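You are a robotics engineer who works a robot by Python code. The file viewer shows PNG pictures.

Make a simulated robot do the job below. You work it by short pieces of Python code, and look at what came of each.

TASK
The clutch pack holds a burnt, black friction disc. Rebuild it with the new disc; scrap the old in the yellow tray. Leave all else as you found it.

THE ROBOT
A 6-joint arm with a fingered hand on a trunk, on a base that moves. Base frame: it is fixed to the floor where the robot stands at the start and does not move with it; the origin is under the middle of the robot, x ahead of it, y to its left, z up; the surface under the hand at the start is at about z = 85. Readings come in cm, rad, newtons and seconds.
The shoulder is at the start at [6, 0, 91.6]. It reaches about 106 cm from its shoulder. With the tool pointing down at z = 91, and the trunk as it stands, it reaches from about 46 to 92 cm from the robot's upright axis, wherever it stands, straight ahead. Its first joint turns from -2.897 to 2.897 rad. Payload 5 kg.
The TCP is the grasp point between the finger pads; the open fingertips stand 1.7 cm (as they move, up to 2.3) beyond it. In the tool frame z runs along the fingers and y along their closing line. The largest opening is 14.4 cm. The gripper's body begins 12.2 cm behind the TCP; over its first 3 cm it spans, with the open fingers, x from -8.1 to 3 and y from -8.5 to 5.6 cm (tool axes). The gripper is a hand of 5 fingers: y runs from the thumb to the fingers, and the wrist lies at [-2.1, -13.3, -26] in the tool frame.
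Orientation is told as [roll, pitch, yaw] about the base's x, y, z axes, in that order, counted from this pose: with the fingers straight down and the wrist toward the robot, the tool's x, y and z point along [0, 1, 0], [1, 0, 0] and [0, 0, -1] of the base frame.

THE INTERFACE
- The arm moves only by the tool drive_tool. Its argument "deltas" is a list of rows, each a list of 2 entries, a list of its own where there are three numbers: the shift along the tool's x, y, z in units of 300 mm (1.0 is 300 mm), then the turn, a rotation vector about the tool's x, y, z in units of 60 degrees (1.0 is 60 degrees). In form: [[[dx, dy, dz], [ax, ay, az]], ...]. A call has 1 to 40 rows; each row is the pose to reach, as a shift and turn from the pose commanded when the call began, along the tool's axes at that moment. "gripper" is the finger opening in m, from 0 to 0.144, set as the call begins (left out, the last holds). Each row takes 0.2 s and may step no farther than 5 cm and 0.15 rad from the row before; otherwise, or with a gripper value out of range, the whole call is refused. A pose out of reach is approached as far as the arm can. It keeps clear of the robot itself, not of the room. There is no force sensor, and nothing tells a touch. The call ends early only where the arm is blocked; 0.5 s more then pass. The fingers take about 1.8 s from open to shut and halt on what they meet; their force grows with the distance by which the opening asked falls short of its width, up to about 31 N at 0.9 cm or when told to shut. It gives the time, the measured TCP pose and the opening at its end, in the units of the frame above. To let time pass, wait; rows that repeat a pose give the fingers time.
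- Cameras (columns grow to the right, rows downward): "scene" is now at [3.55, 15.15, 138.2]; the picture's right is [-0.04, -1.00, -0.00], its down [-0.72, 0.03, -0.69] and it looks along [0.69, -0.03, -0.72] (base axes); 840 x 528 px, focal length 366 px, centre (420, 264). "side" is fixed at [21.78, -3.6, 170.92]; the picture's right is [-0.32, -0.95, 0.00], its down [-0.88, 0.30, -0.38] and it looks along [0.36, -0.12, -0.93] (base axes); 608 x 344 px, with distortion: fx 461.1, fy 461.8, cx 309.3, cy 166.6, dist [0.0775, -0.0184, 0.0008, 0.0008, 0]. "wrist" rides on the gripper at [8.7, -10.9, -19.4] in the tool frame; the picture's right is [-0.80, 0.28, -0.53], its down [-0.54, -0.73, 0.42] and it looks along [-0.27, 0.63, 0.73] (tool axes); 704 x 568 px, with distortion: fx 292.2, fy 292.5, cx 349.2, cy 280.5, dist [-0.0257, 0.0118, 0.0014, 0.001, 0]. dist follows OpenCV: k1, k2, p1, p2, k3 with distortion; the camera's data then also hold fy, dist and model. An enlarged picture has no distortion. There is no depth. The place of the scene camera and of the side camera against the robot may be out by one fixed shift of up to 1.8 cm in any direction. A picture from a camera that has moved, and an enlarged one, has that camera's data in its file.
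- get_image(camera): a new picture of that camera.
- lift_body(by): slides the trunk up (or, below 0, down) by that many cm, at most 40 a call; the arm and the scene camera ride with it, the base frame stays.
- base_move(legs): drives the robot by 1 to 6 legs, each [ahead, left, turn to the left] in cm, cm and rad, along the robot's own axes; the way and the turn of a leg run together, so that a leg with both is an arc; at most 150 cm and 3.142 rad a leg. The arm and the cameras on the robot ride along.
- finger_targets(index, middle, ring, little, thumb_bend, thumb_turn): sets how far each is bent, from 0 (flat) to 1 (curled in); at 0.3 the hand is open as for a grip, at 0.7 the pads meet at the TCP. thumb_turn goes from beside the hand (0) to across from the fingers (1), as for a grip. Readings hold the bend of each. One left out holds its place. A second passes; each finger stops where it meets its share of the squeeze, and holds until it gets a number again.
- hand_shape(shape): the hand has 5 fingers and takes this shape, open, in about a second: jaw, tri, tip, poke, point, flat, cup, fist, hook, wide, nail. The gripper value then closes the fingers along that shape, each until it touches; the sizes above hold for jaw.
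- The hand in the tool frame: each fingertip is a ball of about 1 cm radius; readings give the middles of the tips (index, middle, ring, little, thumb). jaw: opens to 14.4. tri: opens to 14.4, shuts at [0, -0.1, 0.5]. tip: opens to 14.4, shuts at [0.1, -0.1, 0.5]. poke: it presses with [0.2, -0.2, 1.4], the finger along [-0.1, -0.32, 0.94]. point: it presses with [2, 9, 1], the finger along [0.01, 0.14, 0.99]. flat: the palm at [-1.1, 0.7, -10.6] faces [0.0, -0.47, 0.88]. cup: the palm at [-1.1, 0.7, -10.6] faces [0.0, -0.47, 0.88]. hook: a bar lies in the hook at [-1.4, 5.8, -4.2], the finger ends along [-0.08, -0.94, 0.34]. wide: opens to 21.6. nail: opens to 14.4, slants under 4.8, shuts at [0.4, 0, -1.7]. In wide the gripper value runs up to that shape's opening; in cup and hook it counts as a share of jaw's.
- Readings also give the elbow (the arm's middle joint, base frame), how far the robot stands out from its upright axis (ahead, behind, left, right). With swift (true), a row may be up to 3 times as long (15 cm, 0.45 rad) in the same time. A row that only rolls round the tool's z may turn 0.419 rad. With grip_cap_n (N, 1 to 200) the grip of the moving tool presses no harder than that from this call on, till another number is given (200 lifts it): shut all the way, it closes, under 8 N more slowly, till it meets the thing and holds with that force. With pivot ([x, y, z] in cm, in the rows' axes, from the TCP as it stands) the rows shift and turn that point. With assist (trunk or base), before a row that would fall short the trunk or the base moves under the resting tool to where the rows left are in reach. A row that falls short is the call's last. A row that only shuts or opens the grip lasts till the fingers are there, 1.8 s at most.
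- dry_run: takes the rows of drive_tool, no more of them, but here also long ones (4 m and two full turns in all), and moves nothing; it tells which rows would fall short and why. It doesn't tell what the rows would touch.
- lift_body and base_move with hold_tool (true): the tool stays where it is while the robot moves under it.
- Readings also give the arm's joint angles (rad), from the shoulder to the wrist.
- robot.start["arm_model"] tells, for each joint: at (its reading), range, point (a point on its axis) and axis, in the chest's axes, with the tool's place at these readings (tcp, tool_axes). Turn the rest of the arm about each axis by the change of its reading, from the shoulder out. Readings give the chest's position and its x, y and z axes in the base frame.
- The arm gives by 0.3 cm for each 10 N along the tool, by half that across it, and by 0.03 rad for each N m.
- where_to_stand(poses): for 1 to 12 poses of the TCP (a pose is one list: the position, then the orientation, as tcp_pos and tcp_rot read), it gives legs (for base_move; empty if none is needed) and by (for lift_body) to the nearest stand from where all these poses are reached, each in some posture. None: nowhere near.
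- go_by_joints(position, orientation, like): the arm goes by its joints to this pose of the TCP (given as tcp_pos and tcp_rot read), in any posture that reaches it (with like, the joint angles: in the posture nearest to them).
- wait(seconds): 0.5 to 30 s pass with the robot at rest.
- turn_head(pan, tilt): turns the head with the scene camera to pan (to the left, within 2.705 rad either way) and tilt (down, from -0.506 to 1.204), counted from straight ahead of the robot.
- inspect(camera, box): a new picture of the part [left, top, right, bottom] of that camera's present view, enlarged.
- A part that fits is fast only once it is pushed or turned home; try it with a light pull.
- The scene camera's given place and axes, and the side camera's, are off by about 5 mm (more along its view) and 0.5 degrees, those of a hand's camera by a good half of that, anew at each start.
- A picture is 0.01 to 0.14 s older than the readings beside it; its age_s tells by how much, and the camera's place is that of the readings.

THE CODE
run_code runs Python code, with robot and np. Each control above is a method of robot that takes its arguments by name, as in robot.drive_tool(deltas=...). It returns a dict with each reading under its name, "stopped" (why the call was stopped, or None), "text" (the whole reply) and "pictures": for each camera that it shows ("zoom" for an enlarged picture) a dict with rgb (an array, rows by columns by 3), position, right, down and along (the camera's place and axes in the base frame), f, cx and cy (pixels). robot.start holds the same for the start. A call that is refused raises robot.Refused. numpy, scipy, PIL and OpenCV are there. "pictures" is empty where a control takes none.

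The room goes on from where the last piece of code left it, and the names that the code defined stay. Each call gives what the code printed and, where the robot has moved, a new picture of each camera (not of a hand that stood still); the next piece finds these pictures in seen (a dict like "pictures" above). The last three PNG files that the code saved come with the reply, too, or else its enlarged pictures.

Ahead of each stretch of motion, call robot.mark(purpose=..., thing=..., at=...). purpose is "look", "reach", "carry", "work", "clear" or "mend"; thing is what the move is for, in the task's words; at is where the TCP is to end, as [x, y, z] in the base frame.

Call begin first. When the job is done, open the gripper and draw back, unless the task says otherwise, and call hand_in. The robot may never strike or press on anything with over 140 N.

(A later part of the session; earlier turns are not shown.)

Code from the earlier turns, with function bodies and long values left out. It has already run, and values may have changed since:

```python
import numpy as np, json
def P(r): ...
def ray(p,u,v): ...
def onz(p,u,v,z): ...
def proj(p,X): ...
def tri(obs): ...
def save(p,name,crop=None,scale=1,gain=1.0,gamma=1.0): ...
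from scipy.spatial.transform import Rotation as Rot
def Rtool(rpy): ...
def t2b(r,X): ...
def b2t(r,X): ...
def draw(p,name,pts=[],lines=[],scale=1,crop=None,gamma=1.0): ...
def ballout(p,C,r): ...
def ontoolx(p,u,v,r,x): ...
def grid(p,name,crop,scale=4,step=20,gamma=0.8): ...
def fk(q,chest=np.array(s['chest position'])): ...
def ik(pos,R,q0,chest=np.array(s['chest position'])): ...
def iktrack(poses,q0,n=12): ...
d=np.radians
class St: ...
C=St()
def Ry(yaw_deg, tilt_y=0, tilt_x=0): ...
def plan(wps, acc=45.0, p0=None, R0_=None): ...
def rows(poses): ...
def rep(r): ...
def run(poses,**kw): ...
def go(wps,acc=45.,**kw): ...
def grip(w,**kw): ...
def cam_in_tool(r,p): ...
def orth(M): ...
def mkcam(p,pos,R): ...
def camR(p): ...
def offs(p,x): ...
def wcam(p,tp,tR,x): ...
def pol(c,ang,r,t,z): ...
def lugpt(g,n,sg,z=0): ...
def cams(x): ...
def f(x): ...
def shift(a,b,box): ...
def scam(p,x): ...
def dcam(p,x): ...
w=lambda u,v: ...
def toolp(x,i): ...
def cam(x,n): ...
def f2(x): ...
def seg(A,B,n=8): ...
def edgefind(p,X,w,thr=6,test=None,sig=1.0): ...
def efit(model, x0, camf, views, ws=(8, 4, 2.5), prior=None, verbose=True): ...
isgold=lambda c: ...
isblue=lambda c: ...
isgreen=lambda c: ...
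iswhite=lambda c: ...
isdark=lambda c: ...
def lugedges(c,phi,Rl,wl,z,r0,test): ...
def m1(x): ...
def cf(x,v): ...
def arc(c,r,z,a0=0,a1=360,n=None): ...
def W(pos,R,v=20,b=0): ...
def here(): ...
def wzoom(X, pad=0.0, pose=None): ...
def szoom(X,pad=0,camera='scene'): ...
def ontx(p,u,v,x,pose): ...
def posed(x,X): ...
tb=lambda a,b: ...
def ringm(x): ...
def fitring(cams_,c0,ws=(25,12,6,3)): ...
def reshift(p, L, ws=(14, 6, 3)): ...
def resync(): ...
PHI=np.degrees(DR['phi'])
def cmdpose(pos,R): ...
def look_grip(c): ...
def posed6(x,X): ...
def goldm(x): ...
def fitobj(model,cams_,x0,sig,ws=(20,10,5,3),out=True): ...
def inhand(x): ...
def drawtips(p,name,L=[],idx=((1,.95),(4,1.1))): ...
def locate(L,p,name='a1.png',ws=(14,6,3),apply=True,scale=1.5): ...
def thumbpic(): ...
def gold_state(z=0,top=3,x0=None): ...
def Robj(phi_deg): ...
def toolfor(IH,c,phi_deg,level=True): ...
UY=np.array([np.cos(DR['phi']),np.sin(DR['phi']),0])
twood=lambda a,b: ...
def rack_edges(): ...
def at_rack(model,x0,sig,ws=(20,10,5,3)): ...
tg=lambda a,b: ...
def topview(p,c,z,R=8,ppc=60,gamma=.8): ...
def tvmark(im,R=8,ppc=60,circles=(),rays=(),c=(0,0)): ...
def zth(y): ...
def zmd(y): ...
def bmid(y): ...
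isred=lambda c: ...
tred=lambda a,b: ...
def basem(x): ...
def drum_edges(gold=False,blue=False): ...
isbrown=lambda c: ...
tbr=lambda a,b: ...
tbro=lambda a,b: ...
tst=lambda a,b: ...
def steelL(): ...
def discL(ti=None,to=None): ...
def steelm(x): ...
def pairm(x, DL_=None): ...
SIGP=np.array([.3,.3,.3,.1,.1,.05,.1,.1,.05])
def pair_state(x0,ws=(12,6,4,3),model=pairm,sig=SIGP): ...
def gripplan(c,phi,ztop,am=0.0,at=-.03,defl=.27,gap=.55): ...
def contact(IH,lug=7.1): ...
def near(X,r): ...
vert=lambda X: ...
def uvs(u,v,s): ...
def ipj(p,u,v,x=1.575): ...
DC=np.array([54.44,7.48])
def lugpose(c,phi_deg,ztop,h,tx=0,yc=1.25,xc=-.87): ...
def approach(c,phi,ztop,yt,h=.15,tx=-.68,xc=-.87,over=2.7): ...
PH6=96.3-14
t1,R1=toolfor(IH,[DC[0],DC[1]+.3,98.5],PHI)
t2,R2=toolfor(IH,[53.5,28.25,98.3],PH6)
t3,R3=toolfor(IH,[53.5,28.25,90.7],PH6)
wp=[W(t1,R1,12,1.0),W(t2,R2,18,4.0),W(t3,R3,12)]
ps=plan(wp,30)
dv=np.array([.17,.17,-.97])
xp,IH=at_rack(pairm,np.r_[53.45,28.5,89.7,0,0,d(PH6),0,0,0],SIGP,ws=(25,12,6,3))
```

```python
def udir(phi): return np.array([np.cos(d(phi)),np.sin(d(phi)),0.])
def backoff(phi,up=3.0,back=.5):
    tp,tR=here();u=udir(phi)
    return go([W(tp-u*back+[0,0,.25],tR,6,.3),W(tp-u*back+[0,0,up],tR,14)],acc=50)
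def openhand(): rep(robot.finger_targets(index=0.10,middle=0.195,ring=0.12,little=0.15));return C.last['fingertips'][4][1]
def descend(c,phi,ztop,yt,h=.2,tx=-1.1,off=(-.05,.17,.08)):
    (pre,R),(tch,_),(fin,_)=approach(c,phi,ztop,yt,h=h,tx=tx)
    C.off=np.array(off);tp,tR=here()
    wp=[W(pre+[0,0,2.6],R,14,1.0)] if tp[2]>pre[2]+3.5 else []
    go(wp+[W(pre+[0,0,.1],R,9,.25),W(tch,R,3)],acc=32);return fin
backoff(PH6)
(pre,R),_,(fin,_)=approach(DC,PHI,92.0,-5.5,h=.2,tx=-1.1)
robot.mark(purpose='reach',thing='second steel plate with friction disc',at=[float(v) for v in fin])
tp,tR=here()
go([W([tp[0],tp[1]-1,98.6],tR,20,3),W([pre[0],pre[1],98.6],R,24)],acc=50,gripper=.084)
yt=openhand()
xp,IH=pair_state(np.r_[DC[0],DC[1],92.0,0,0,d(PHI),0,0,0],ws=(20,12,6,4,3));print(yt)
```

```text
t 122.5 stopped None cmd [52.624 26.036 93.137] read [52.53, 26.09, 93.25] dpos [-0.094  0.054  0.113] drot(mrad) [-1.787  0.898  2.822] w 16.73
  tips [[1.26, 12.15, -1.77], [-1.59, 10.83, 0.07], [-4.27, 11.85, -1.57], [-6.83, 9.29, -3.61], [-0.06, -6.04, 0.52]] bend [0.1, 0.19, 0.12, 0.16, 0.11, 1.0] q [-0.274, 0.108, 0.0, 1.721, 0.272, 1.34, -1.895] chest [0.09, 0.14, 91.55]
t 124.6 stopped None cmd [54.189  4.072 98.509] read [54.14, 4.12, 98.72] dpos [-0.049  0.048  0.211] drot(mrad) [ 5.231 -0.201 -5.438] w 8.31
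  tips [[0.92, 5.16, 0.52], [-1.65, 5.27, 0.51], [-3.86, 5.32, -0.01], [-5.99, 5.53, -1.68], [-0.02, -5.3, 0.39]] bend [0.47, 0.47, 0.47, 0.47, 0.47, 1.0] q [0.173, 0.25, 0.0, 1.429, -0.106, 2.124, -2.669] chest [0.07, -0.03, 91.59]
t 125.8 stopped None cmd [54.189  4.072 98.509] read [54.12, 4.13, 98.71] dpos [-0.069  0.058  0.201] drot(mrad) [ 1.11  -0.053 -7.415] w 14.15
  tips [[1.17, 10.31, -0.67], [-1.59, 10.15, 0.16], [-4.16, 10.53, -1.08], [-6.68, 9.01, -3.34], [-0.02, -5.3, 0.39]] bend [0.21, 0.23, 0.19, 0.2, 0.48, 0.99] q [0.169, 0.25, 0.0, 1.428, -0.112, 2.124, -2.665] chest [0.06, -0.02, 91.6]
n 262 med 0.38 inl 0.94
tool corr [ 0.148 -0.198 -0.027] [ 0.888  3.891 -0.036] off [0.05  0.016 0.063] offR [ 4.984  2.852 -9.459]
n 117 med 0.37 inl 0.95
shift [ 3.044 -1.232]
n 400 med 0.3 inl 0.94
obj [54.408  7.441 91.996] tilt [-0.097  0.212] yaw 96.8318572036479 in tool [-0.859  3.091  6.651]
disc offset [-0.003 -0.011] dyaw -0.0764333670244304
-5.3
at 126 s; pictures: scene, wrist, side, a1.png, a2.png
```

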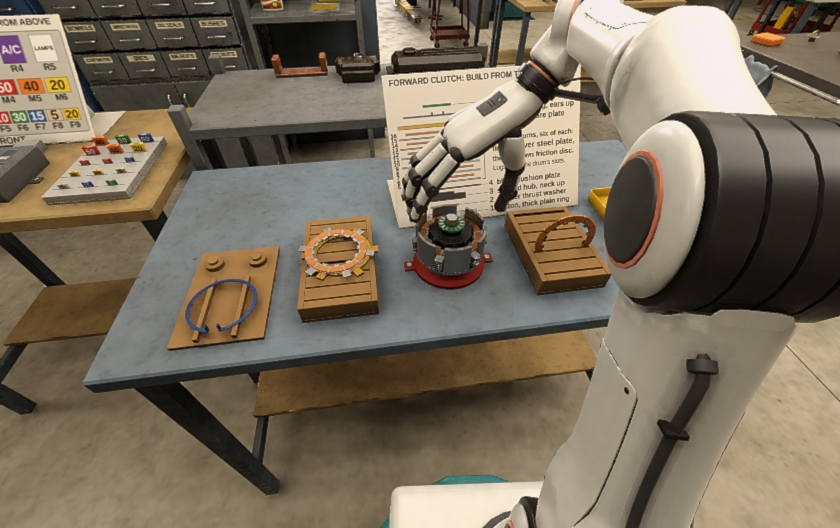

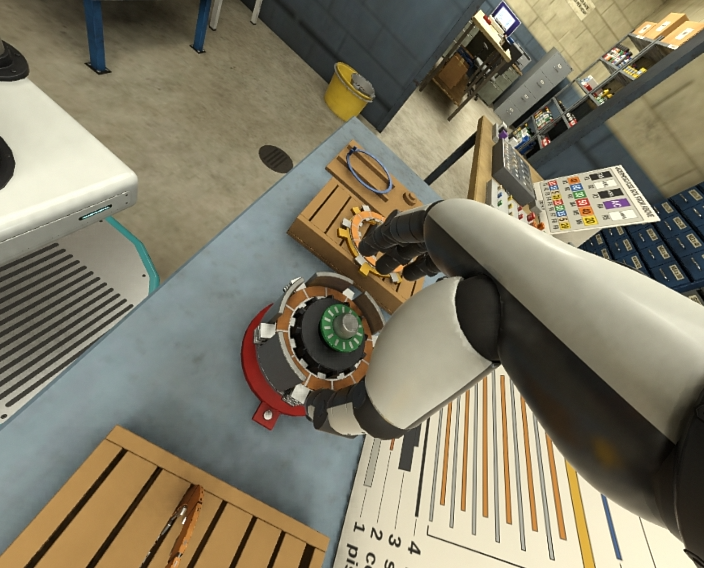

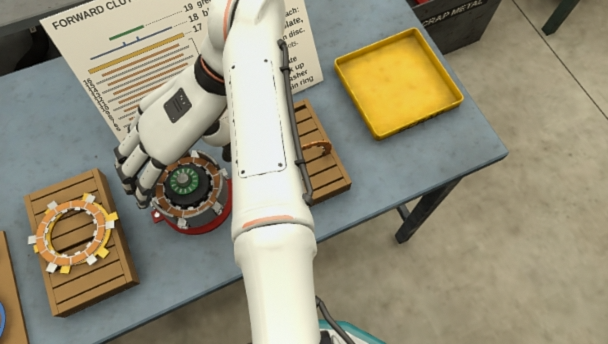

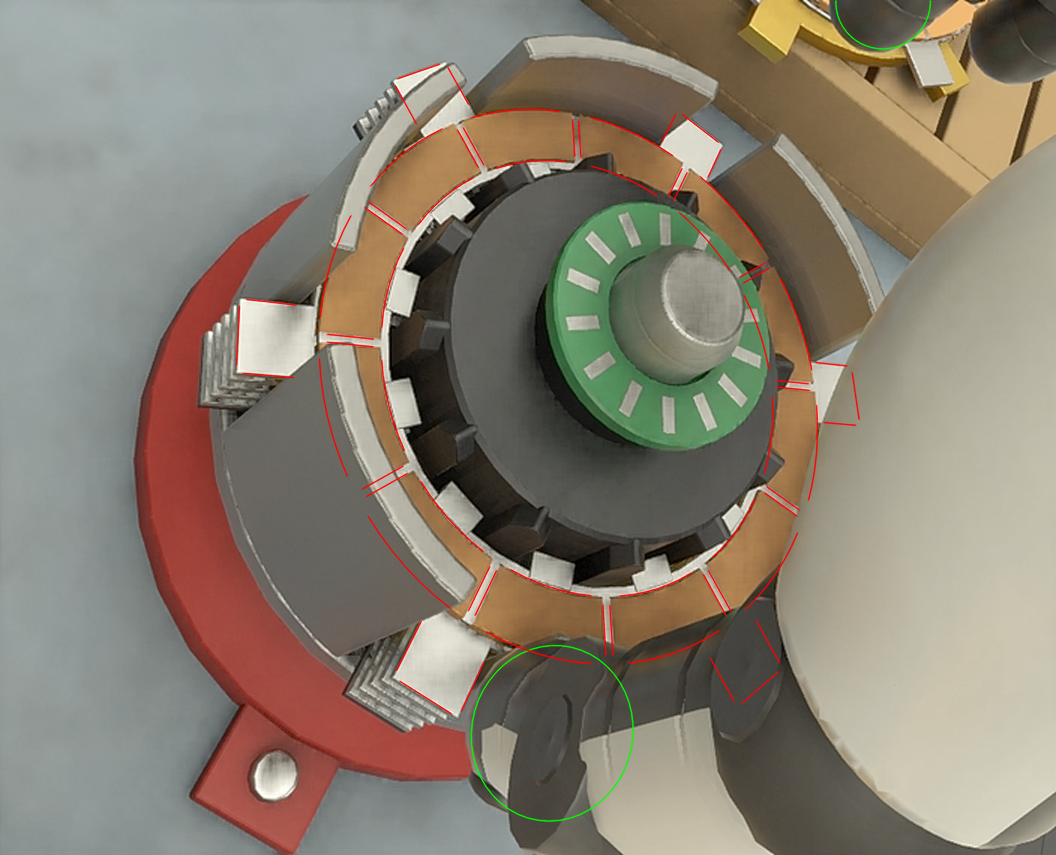

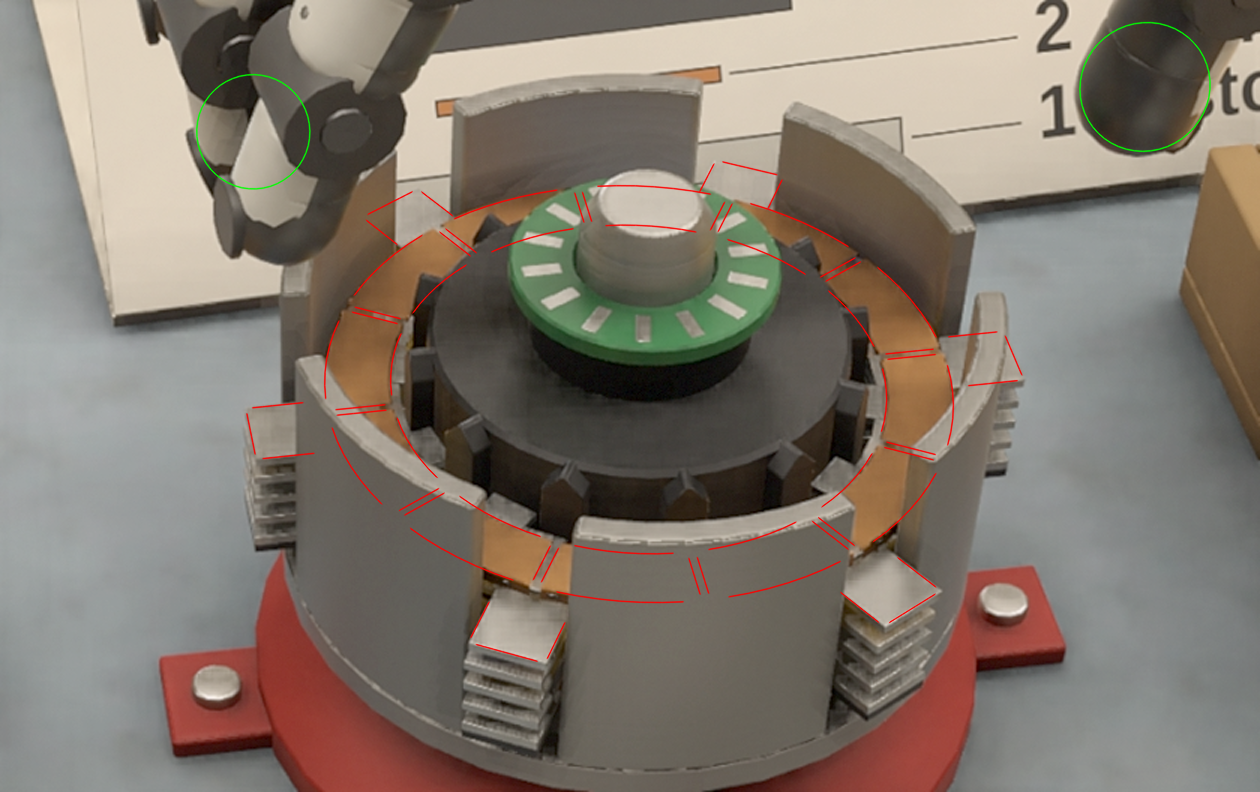

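```python
def approach(c,phi,ztop,yt,h=.15,tx=-.68,xc=-.85,pre=8.4):
    k=np.tan(d(5.5));y0=yt+7.05
    at=lambda yc:lugpose(c,phi,ztop,h,tx,yc,xc-k*(yc-y0))
    return at(yt+pre),at(yt+8.15),at(y0)
fin=descend(DC,PHI,91.99,yt,h=.14,tx=-1.3,off=(-.04,.12,.08))
xp,IH=pair_state(np.r_[xp[:6],0,0,0]);contact(IH)
```

```text
t 127.4 stopped None cmd [54.146  4.373 92.05 ] read [54.15, 4.51, 92.13] dpos [0.004 0.137 0.08 ] drot(mrad) [-0.582  1.624  2.543] w 16.16
  tips [[1.47, 12.19, -1.82], [-1.63, 10.89, 0.01], [-4.27, 11.78, -1.54], [-6.89, 9.65, -3.79], [-0.02, -5.39, 0.39]] bend [0.1, 0.19, 0.12, 0.14, 0.15, 1.0] q [0.159, 0.267, 0.0, 1.56, -0.023, 1.941, -2.66] chest [0.06, -0.02, 91.6]
n 141 med 0.23 inl 0.89
tool corr [ 0.109 -0.015 -0.024] [ 1.877  1.585 -0.06 ] off [0.069 0.105 0.056] offR [4.296 2.205 0.484]
n 34 med 0.82 inl 0.91
shift [ 3.415 -1.839]
n 240 med 0.38 inl 0.9
obj [54.381  7.459 92.005] tilt [-0.064  0.158] yaw 96.93718698947913 in tool [-0.82   2.868  0.164]
disc offset [ 0.    -0.006] dyaw 0.011508792032344147
mid from lug end 0.96 lateral 0.00 above top 0.34
thumb from lug end 1.19 lateral -0.04 above top -0.41
at 127 s; pictures: scene, wrist, side, a1.png, a2.png
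```

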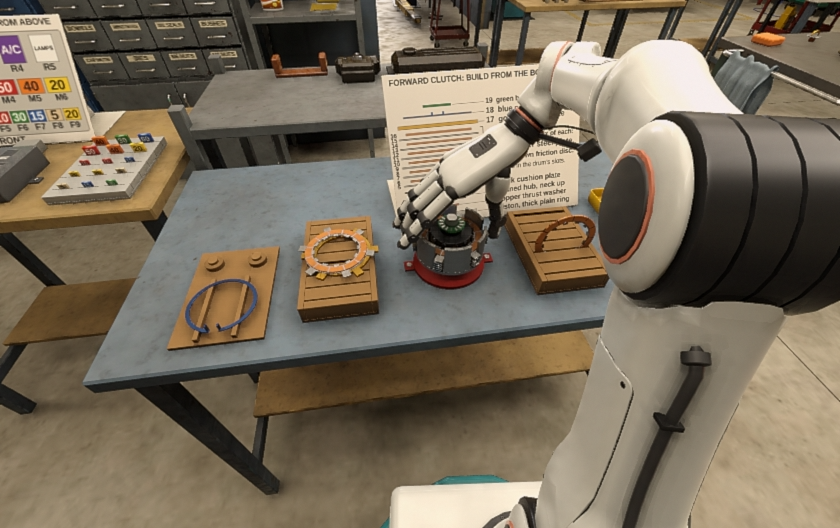

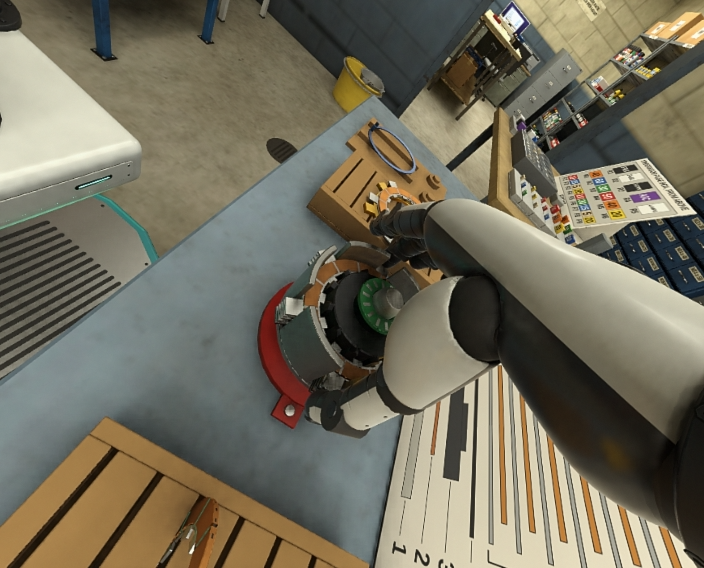

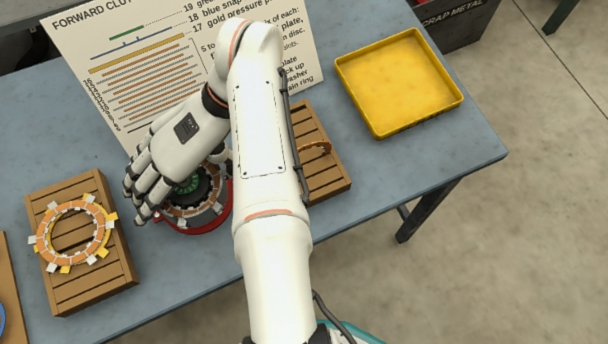

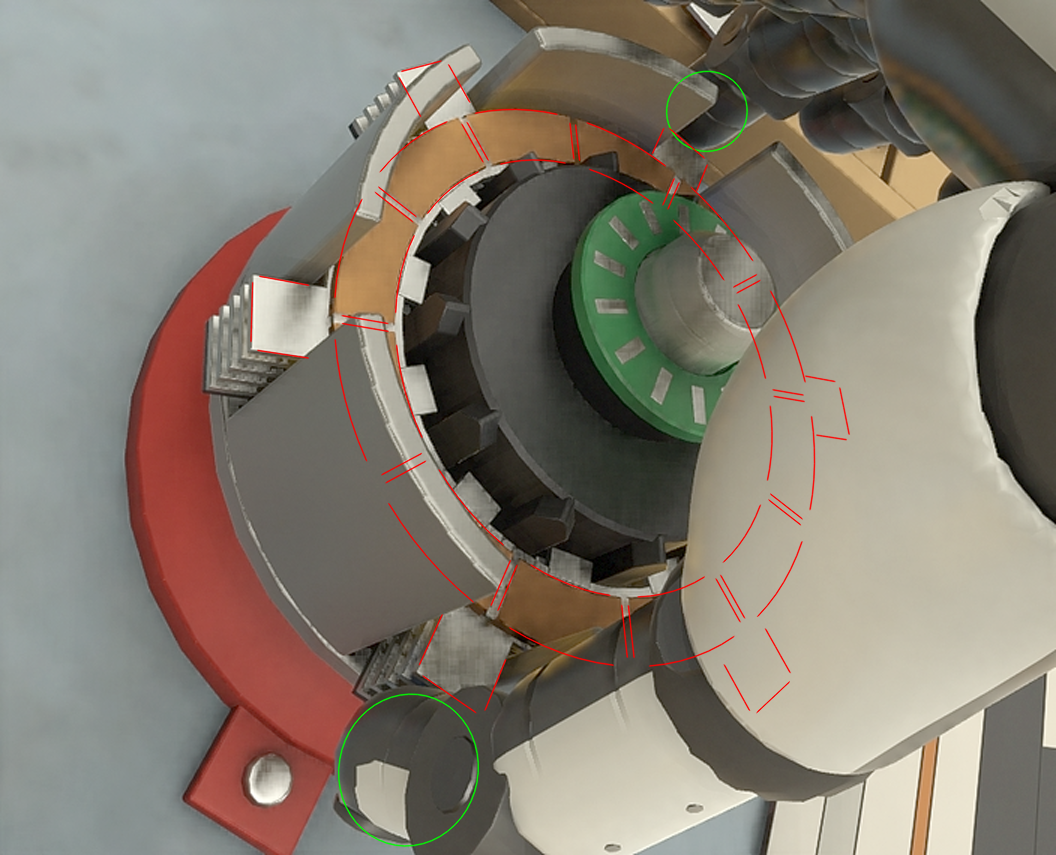

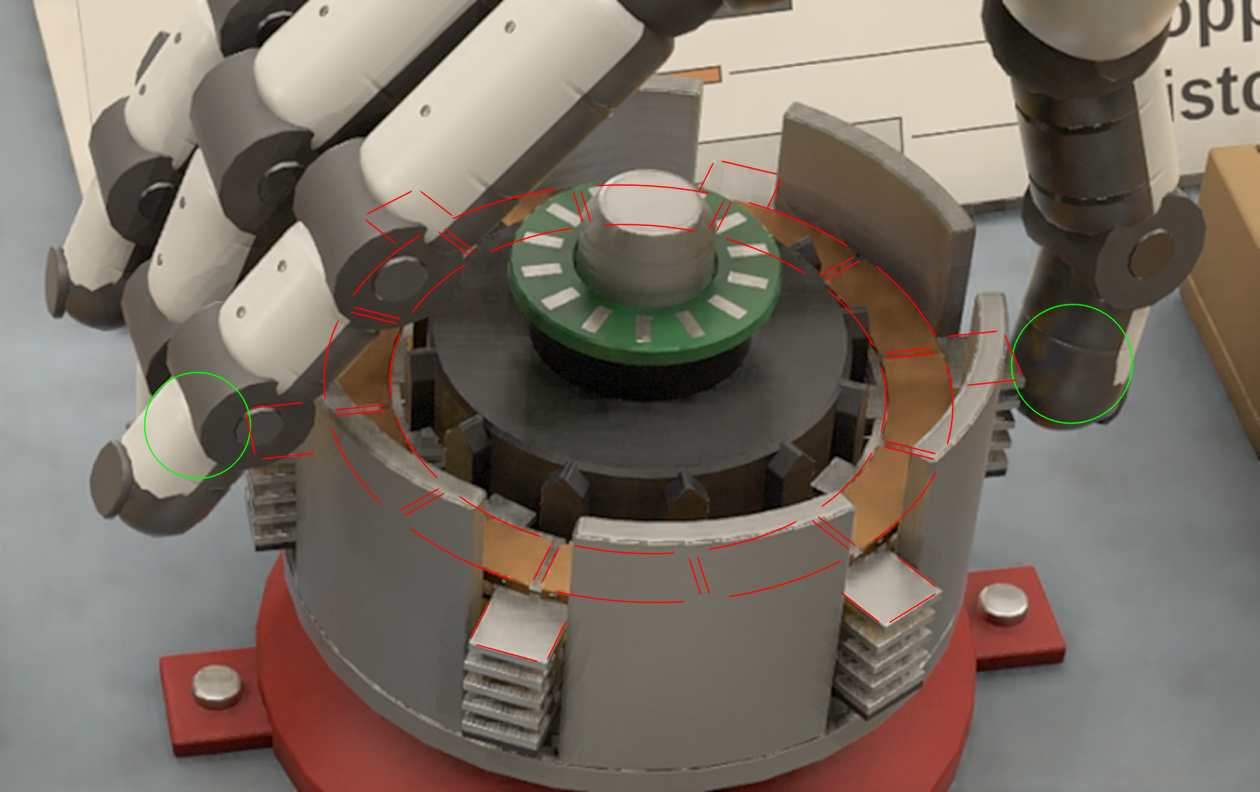

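```python
UXd=udir(PHI-90)
run([(C.p-UXd*.11,C.R)])
rep(robot.finger_targets(middle=0.315))
dv=UY*.96
r=run([(C.p+dv*s,C.R) for s in(.4,.8,1.0,1.0)])
xp,IH=pair_state(np.r_[xp[:6],0,0,0]);contact(IH)
robot.mark(purpose='carry',thing='second steel plate with friction disc',at=[float(v) for v in here()[0]+[0,0,6]])
cx=np.clip(DC[0]-xp[0],-.06,.06)
r=run([(C.p+[cx*min(1,z/.2),0,z],C.R) for z in(.08,.16,.25,.4,.6)])
x0=np.r_[xp[:6],0,0,0];x0[2]+=.4
xp,IH=pair_state(x0,ws=(20,10,6,4,3));contact(IH)
```

```text
t 127.8 stopped None cmd [54.036  4.361 92.05 ] read [54.14, 4.36, 92.28] dpos [ 0.104 -0.001  0.23 ] drot(mrad) [-0.14  -0.327  2.509] w 16.14
  tips [[1.47, 12.19, -1.82], [-1.63, 10.89, 0.01], [-4.27, 11.78, -1.54], [-6.89, 9.65, -3.79], [-0.02, -5.39, 0.39]] bend [0.1, 0.19, 0.12, 0.14, 0.15, 1.0] q [0.161, 0.264, 0.0, 1.564, -0.021, 1.941, -2.662] chest [0.06, -0.02, 91.6]
t 128.8 stopped None cmd [54.036  4.361 92.05 ] read [53.94, 4.74, 92.24] dpos [-0.096  0.379  0.19 ] drot(mrad) [9.61  1.899 5.507] w 16.3
  tips [[1.47, 12.19, -1.82], [-1.57, 9.72, 0.49], [-4.27, 11.78, -1.54], [-6.89, 9.65, -3.79], [0.11, -5.56, 0.4]] bend [0.1, 0.24, 0.12, 0.14, 0.14, 1.0] q [0.159, 0.265, 0.0, 1.566, -0.017, 1.946, -2.665] chest [0.11, 0.01, 91.57]
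t 130.0 stopped None cmd [53.925  5.314 92.05 ] read [53.85, 5.34, 92.19] dpos [-0.075  0.026  0.14 ] drot(mrad) [7.883 0.475 4.486] w 16.69
  tips [[1.47, 12.19, -1.82], [-1.61, 9.29, 0.51], [-4.27, 11.78, -1.54], [-6.89, 9.65, -3.79], [0.11, -5.84, 0.47]] bend [0.1, 0.25, 0.12, 0.14, 0.1, 1.0] q [0.147, 0.258, 0.0, 1.573, -0.007, 1.93, -2.649] chest [0.06, -0.03, 91.49]
n 139 med 0.21 inl 0.88
tool corr [-0.045 -0.109  0.115] [ 1.358  1.442 -0.027] off [ 0.023 -0.005  0.171] offR [12.241  0.9    2.456]
n 31 med 0.7 inl 0.94
shift [ 2.495 -1.743]
n 236 med 0.35 inl 0.92
obj [54.434  7.423 92.005] tilt [-0.098  0.12 ] yaw 96.47605555361031 in tool [-0.942  1.946  0.277]
disc offset [-0.004 -0.004] dyaw -0.0018996922833792904
mid from lug end 0.28 lateral 0.15 above top -0.01
thumb from lug end 0.75 lateral 0.18 above top -0.44
t 131.4 stopped None cmd [53.931  5.314 92.65 ] read [53.87, 5.51, 92.72] dpos [-0.061  0.196  0.07 ] drot(mrad) [ 2.253 -1.835  2.472] w 16.6
  tips [[1.47, 12.19, -1.82], [-1.67, 9.27, 0.71], [-4.27, 11.78, -1.54], [-6.89, 9.65, -3.79], [0.11, -5.84, 0.47]] bend [0.1, 0.26, 0.12, 0.14, 0.1, 1.0] q [0.143, 0.255, 0.0, 1.564, -0.017, 1.939, -2.642] chest [0.07, 0.0, 91.48]
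n 161 med 0.23 inl 0.93
tool corr [ 0.033  0.146 -0.209] [-0.905  8.583  0.01 ] off [ 0.056  0.141 -0.037] offR [4.347 5.743 0.46 ]
n 34 med 0.4 inl 1.0
shift [ 4.372 -1.706]
n 275 med 0.39 inl 0.91
obj [54.478  7.405 92.343] tilt [-2.131  2.833] yaw 96.50496139266471 in tool [-0.909  1.787  0.308]
disc offset [ 0.005 -0.005] dyaw 0.0044152472129135424
mid from lug end 0.43 lateral 0.05 above top -0.00
thumb from lug end 0.57 lateral 0.16 above top -0.58
at 131 s; pictures: scene, wrist, side, a1.png, a2.png
```

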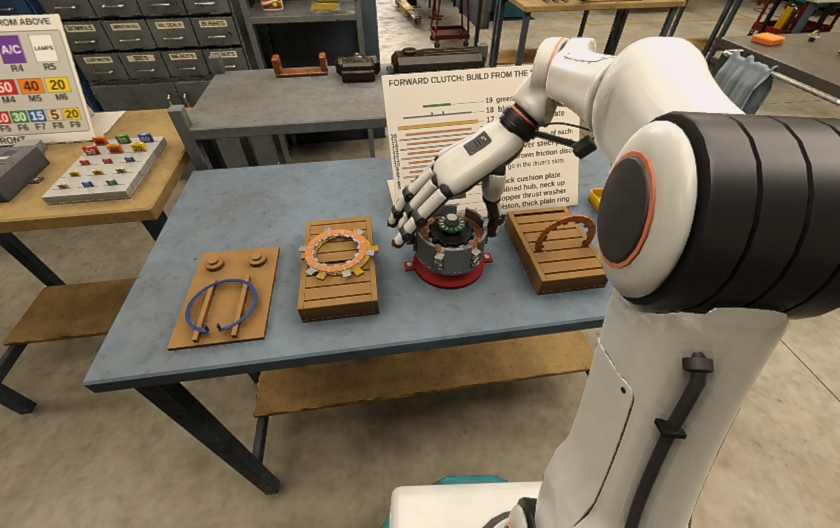

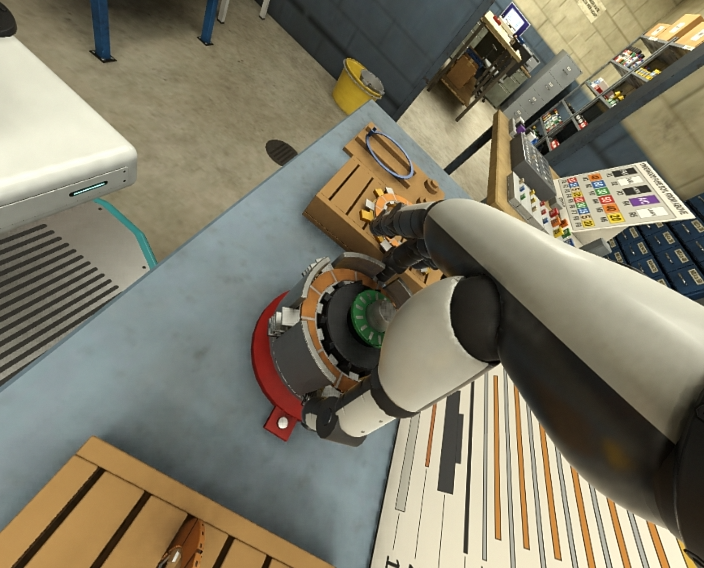

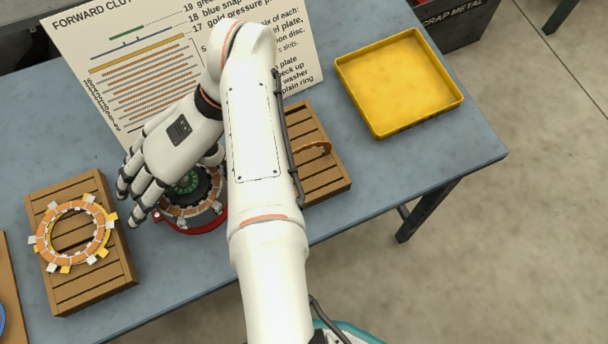

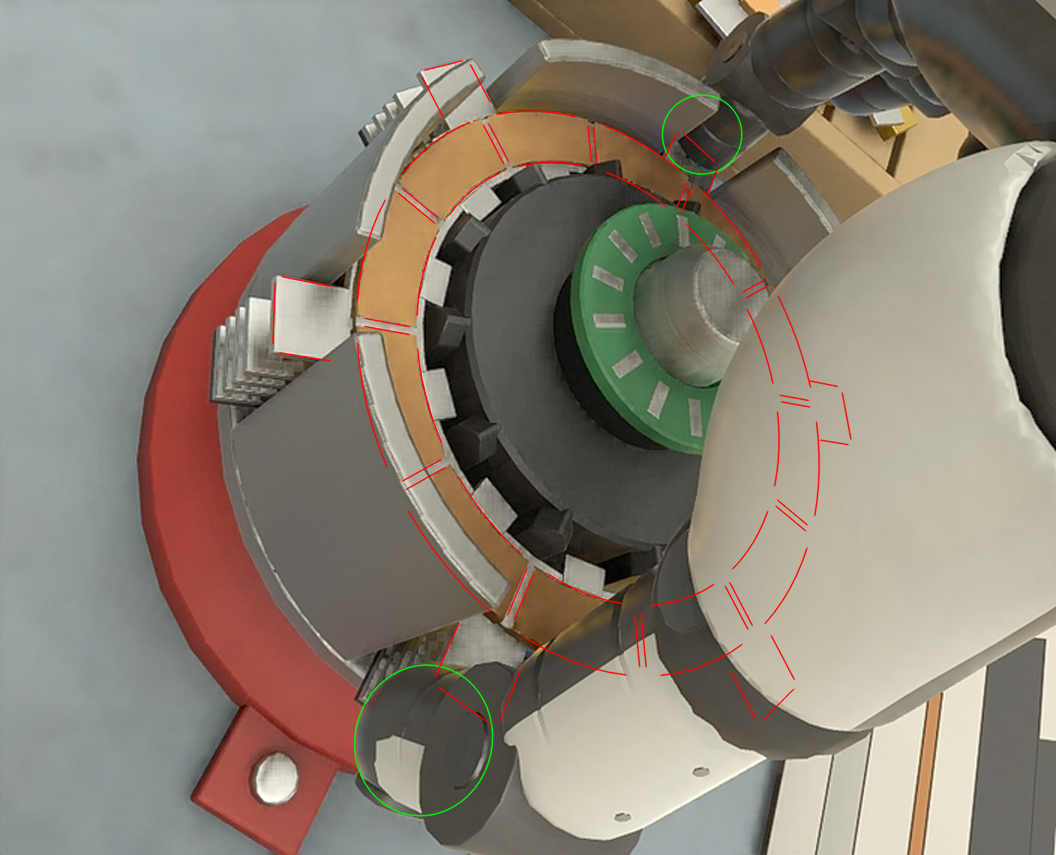

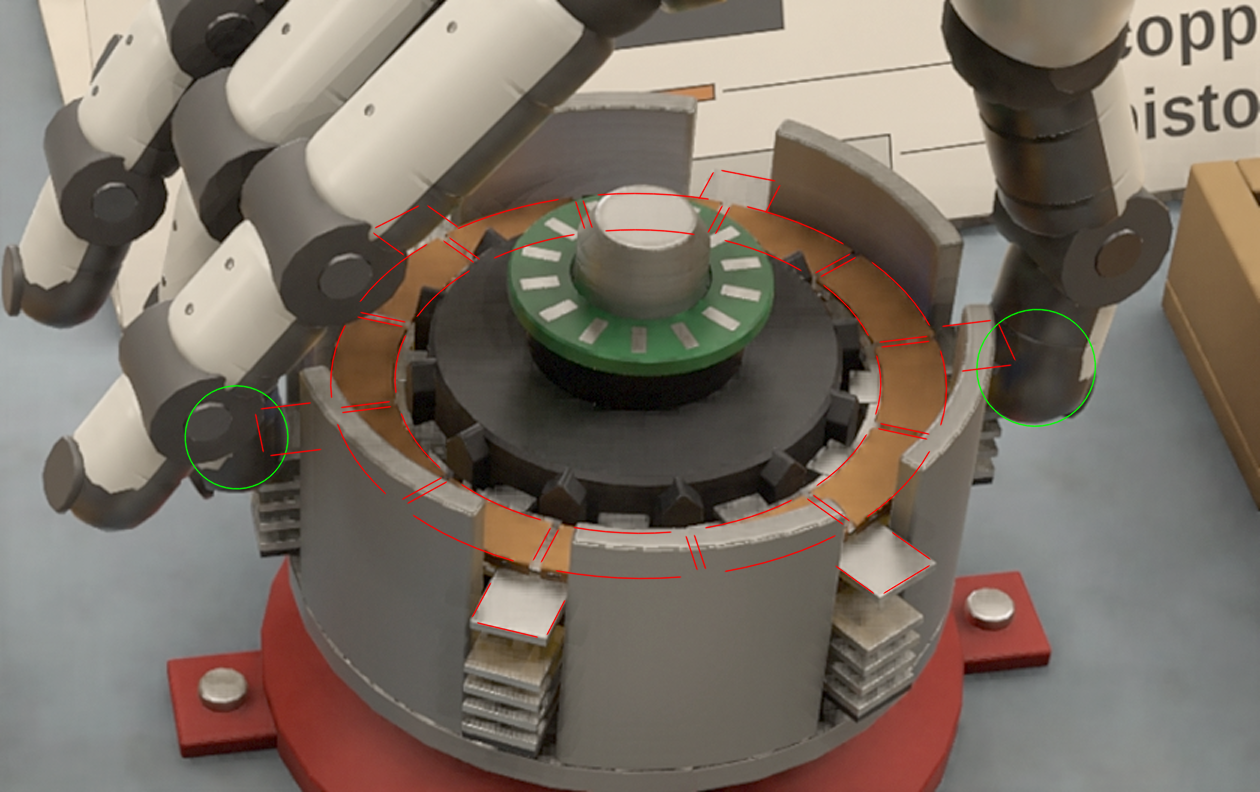

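```python
def tiltabout(pt,deg,steps=(.4,.8,1.0),shift=np.zeros(3)):
    piv=C.p+C.R@np.array(pt);ps=[]
    for s in steps:
        Rn=C.R@Rot.from_rotvec([d(deg*s),0,0]).as_matrix();ps.append((piv-Rn@np.array(pt)+shift*s,Rn))
    return run(ps)
robot.mark(purpose='mend',thing='second steel plate with friction disc',at=[float(v) for v in here()[0]-[0,0,.4]])
tiltabout([.1,-5.84,.47],2.3,shift=np.array([-.04,.06,-.12]))
xp,IH=pair_state(xp,ws=(15,8,5,3));contact(IH)
```

```text
t 132.5 stopped None cmd [53.888  5.392 92.296] read [53.77, 5.58, 92.54] dpos [-0.118  0.188  0.244] drot(mrad) [11.169  0.187  2.622] w 16.6
  tips [[1.47, 12.19, -1.82], [-1.74, 9.18, 0.54], [-4.27, 11.78, -1.54], [-6.89, 9.65, -3.79], [0.11, -5.84, 0.47]] bend [0.1, 0.26, 0.12, 0.14, 0.1, 1.0] q [0.127, 0.243, 0.0, 1.576, -0.023, 1.906, -2.613] chest [0.06, 0.0, 91.49]
n 157 med 0.28 inl 0.9
tool corr [-0.023 -0.027  0.176] [0.399 2.424 0.001] off [0.033 0.114 0.139] offR [14.568  1.596  0.612]
n 33 med 0.67 inl 0.97
shift [ 4.056 -1.707]
n 271 med 0.35 inl 0.95
obj [54.442  7.504 92.194] tilt [-2.202 -0.025] yaw 96.14806415970673 in tool [-0.949  1.836  0.228]
disc offset [0.005 0.003] dyaw 0.0014144560303610855
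mid from lug end 0.29 lateral 0.05 above top -0.09
thumb from lug end 0.64 lateral 0.17 above top -0.48
at 132 s; pictures: scene, wrist, side, a1.png, a2.png
```

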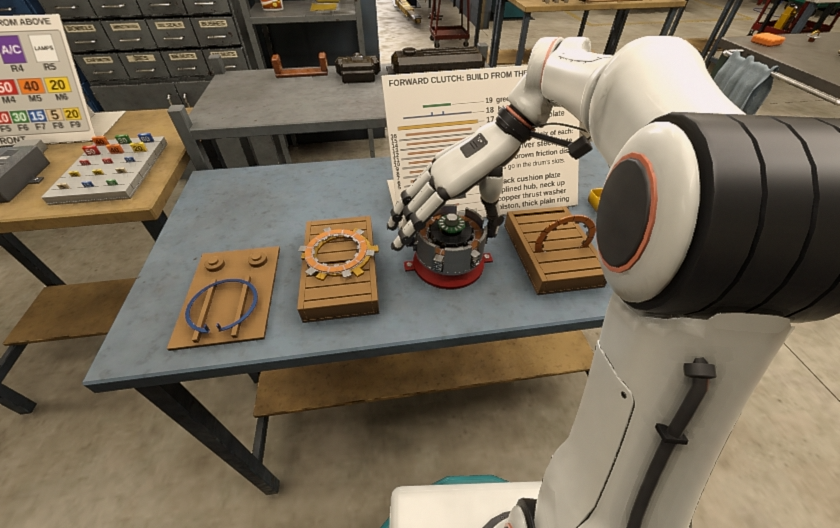

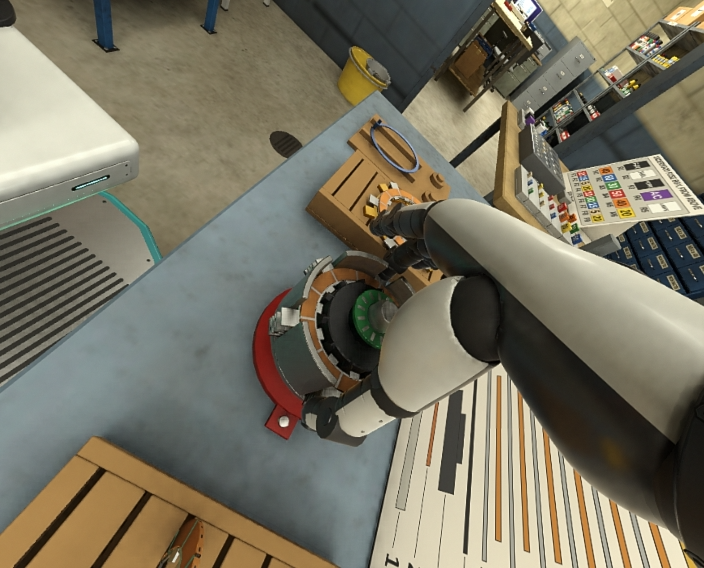

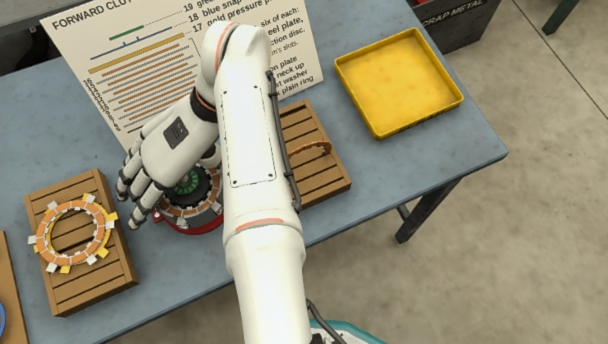

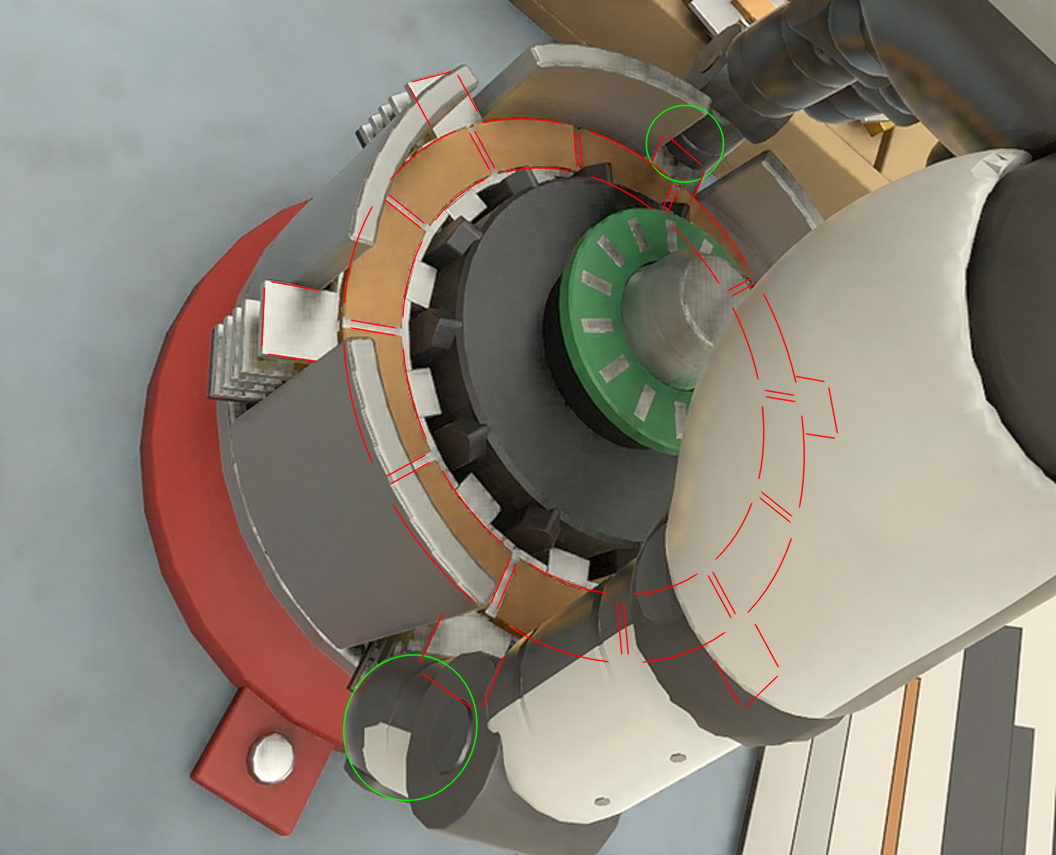

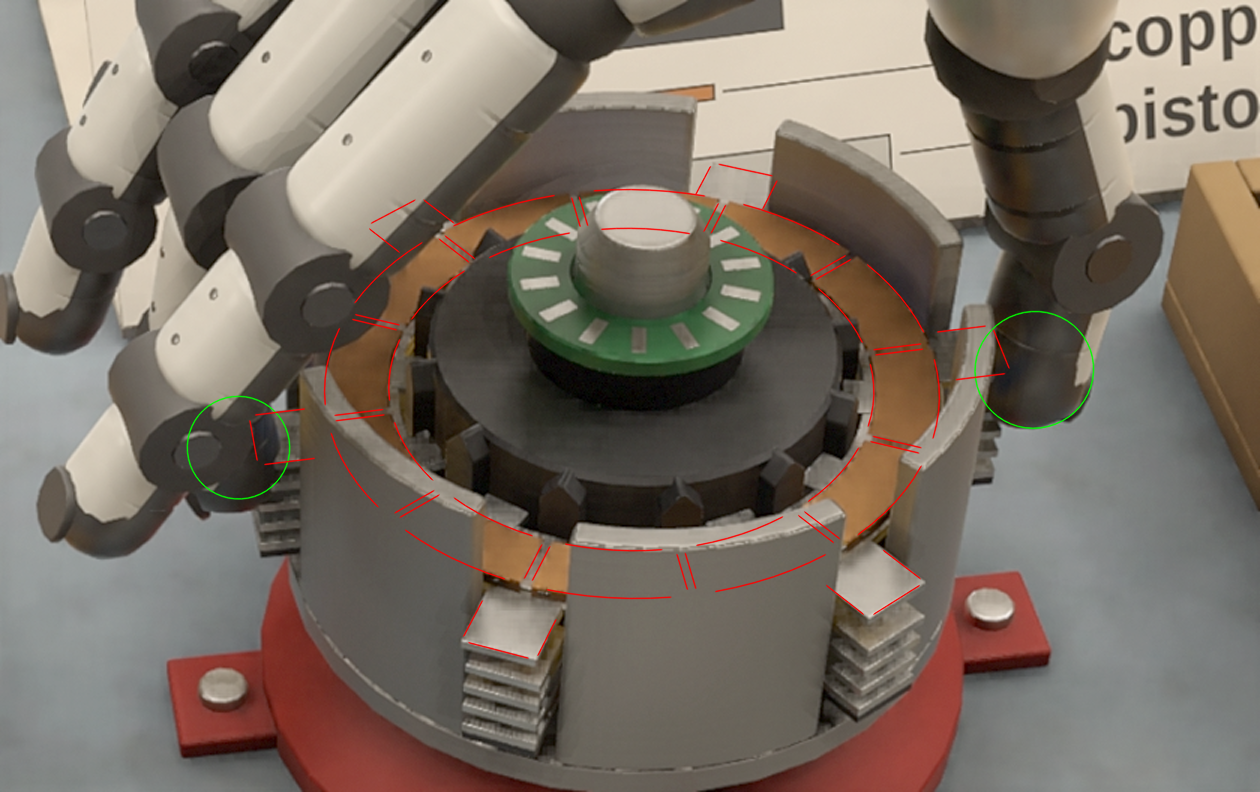

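```python
pt=np.array([.1,-5.84,.47]);piv=C.p+C.R@pt;ps=[]
for a,z in [(.7,0),(1.3,-.03),(1.3,-.03),(.4,0),(-.8,.08),(-1.9,.25)]:
    Rn=C.R@Rot.from_rotvec([d(a),0,0]).as_matrix();ps.append((piv-Rn@pt+[0,-.03,z],Rn))
run(ps)
xp,IH=pair_state(np.r_[xp[:2],92.65,0,0,xp[5],0,0,0],ws=(25,15,8,5,3));contact(IH)
```

```text
t 134.1 stopped None cmd [53.891  5.348 92.739] read [53.8, 5.72, 92.89] dpos [-0.091  0.372  0.151] drot(mrad) [-5.921  2.459  4.554] w 16.28
  tips [[1.47, 12.19, -1.82], [-1.69, 8.77, 0.67], [-4.27, 11.78, -1.54], [-6.89, 9.65, -3.79], [-0.01, -5.48, 0.43]] bend [0.1, 0.27, 0.12, 0.14, 0.13, 1.0] q [0.134, 0.25, 0.0, 1.564, -0.023, 1.934, -2.628] chest [0.1, 0.13, 91.54]
n 134 med 0.33 inl 0.96
tool corr [ 0.006  0.283 -0.34 ] [-0.453  6.895 -0.012] off [ 0.039  0.397 -0.201] offR [-3.365  8.354  2.552]
n 36 med 0.36 inl 0.94
shift [ 6.316 -1.867]
n 132 med 0.85 inl 0.71
obj [54.709  7.557 92.133] tilt [-1.694  0.829] yaw 98.3627926661337 in tool [-1.166  1.59   0.411]
disc offset [0.212 0.032] dyaw -0.9526425508655921
mid from lug end 0.10 lateral 0.04 above top -0.01
thumb from lug end 0.03 lateral 0.60 above top -0.28
at 134 s; pictures: scene, wrist, side, a1.png, a2.png
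```

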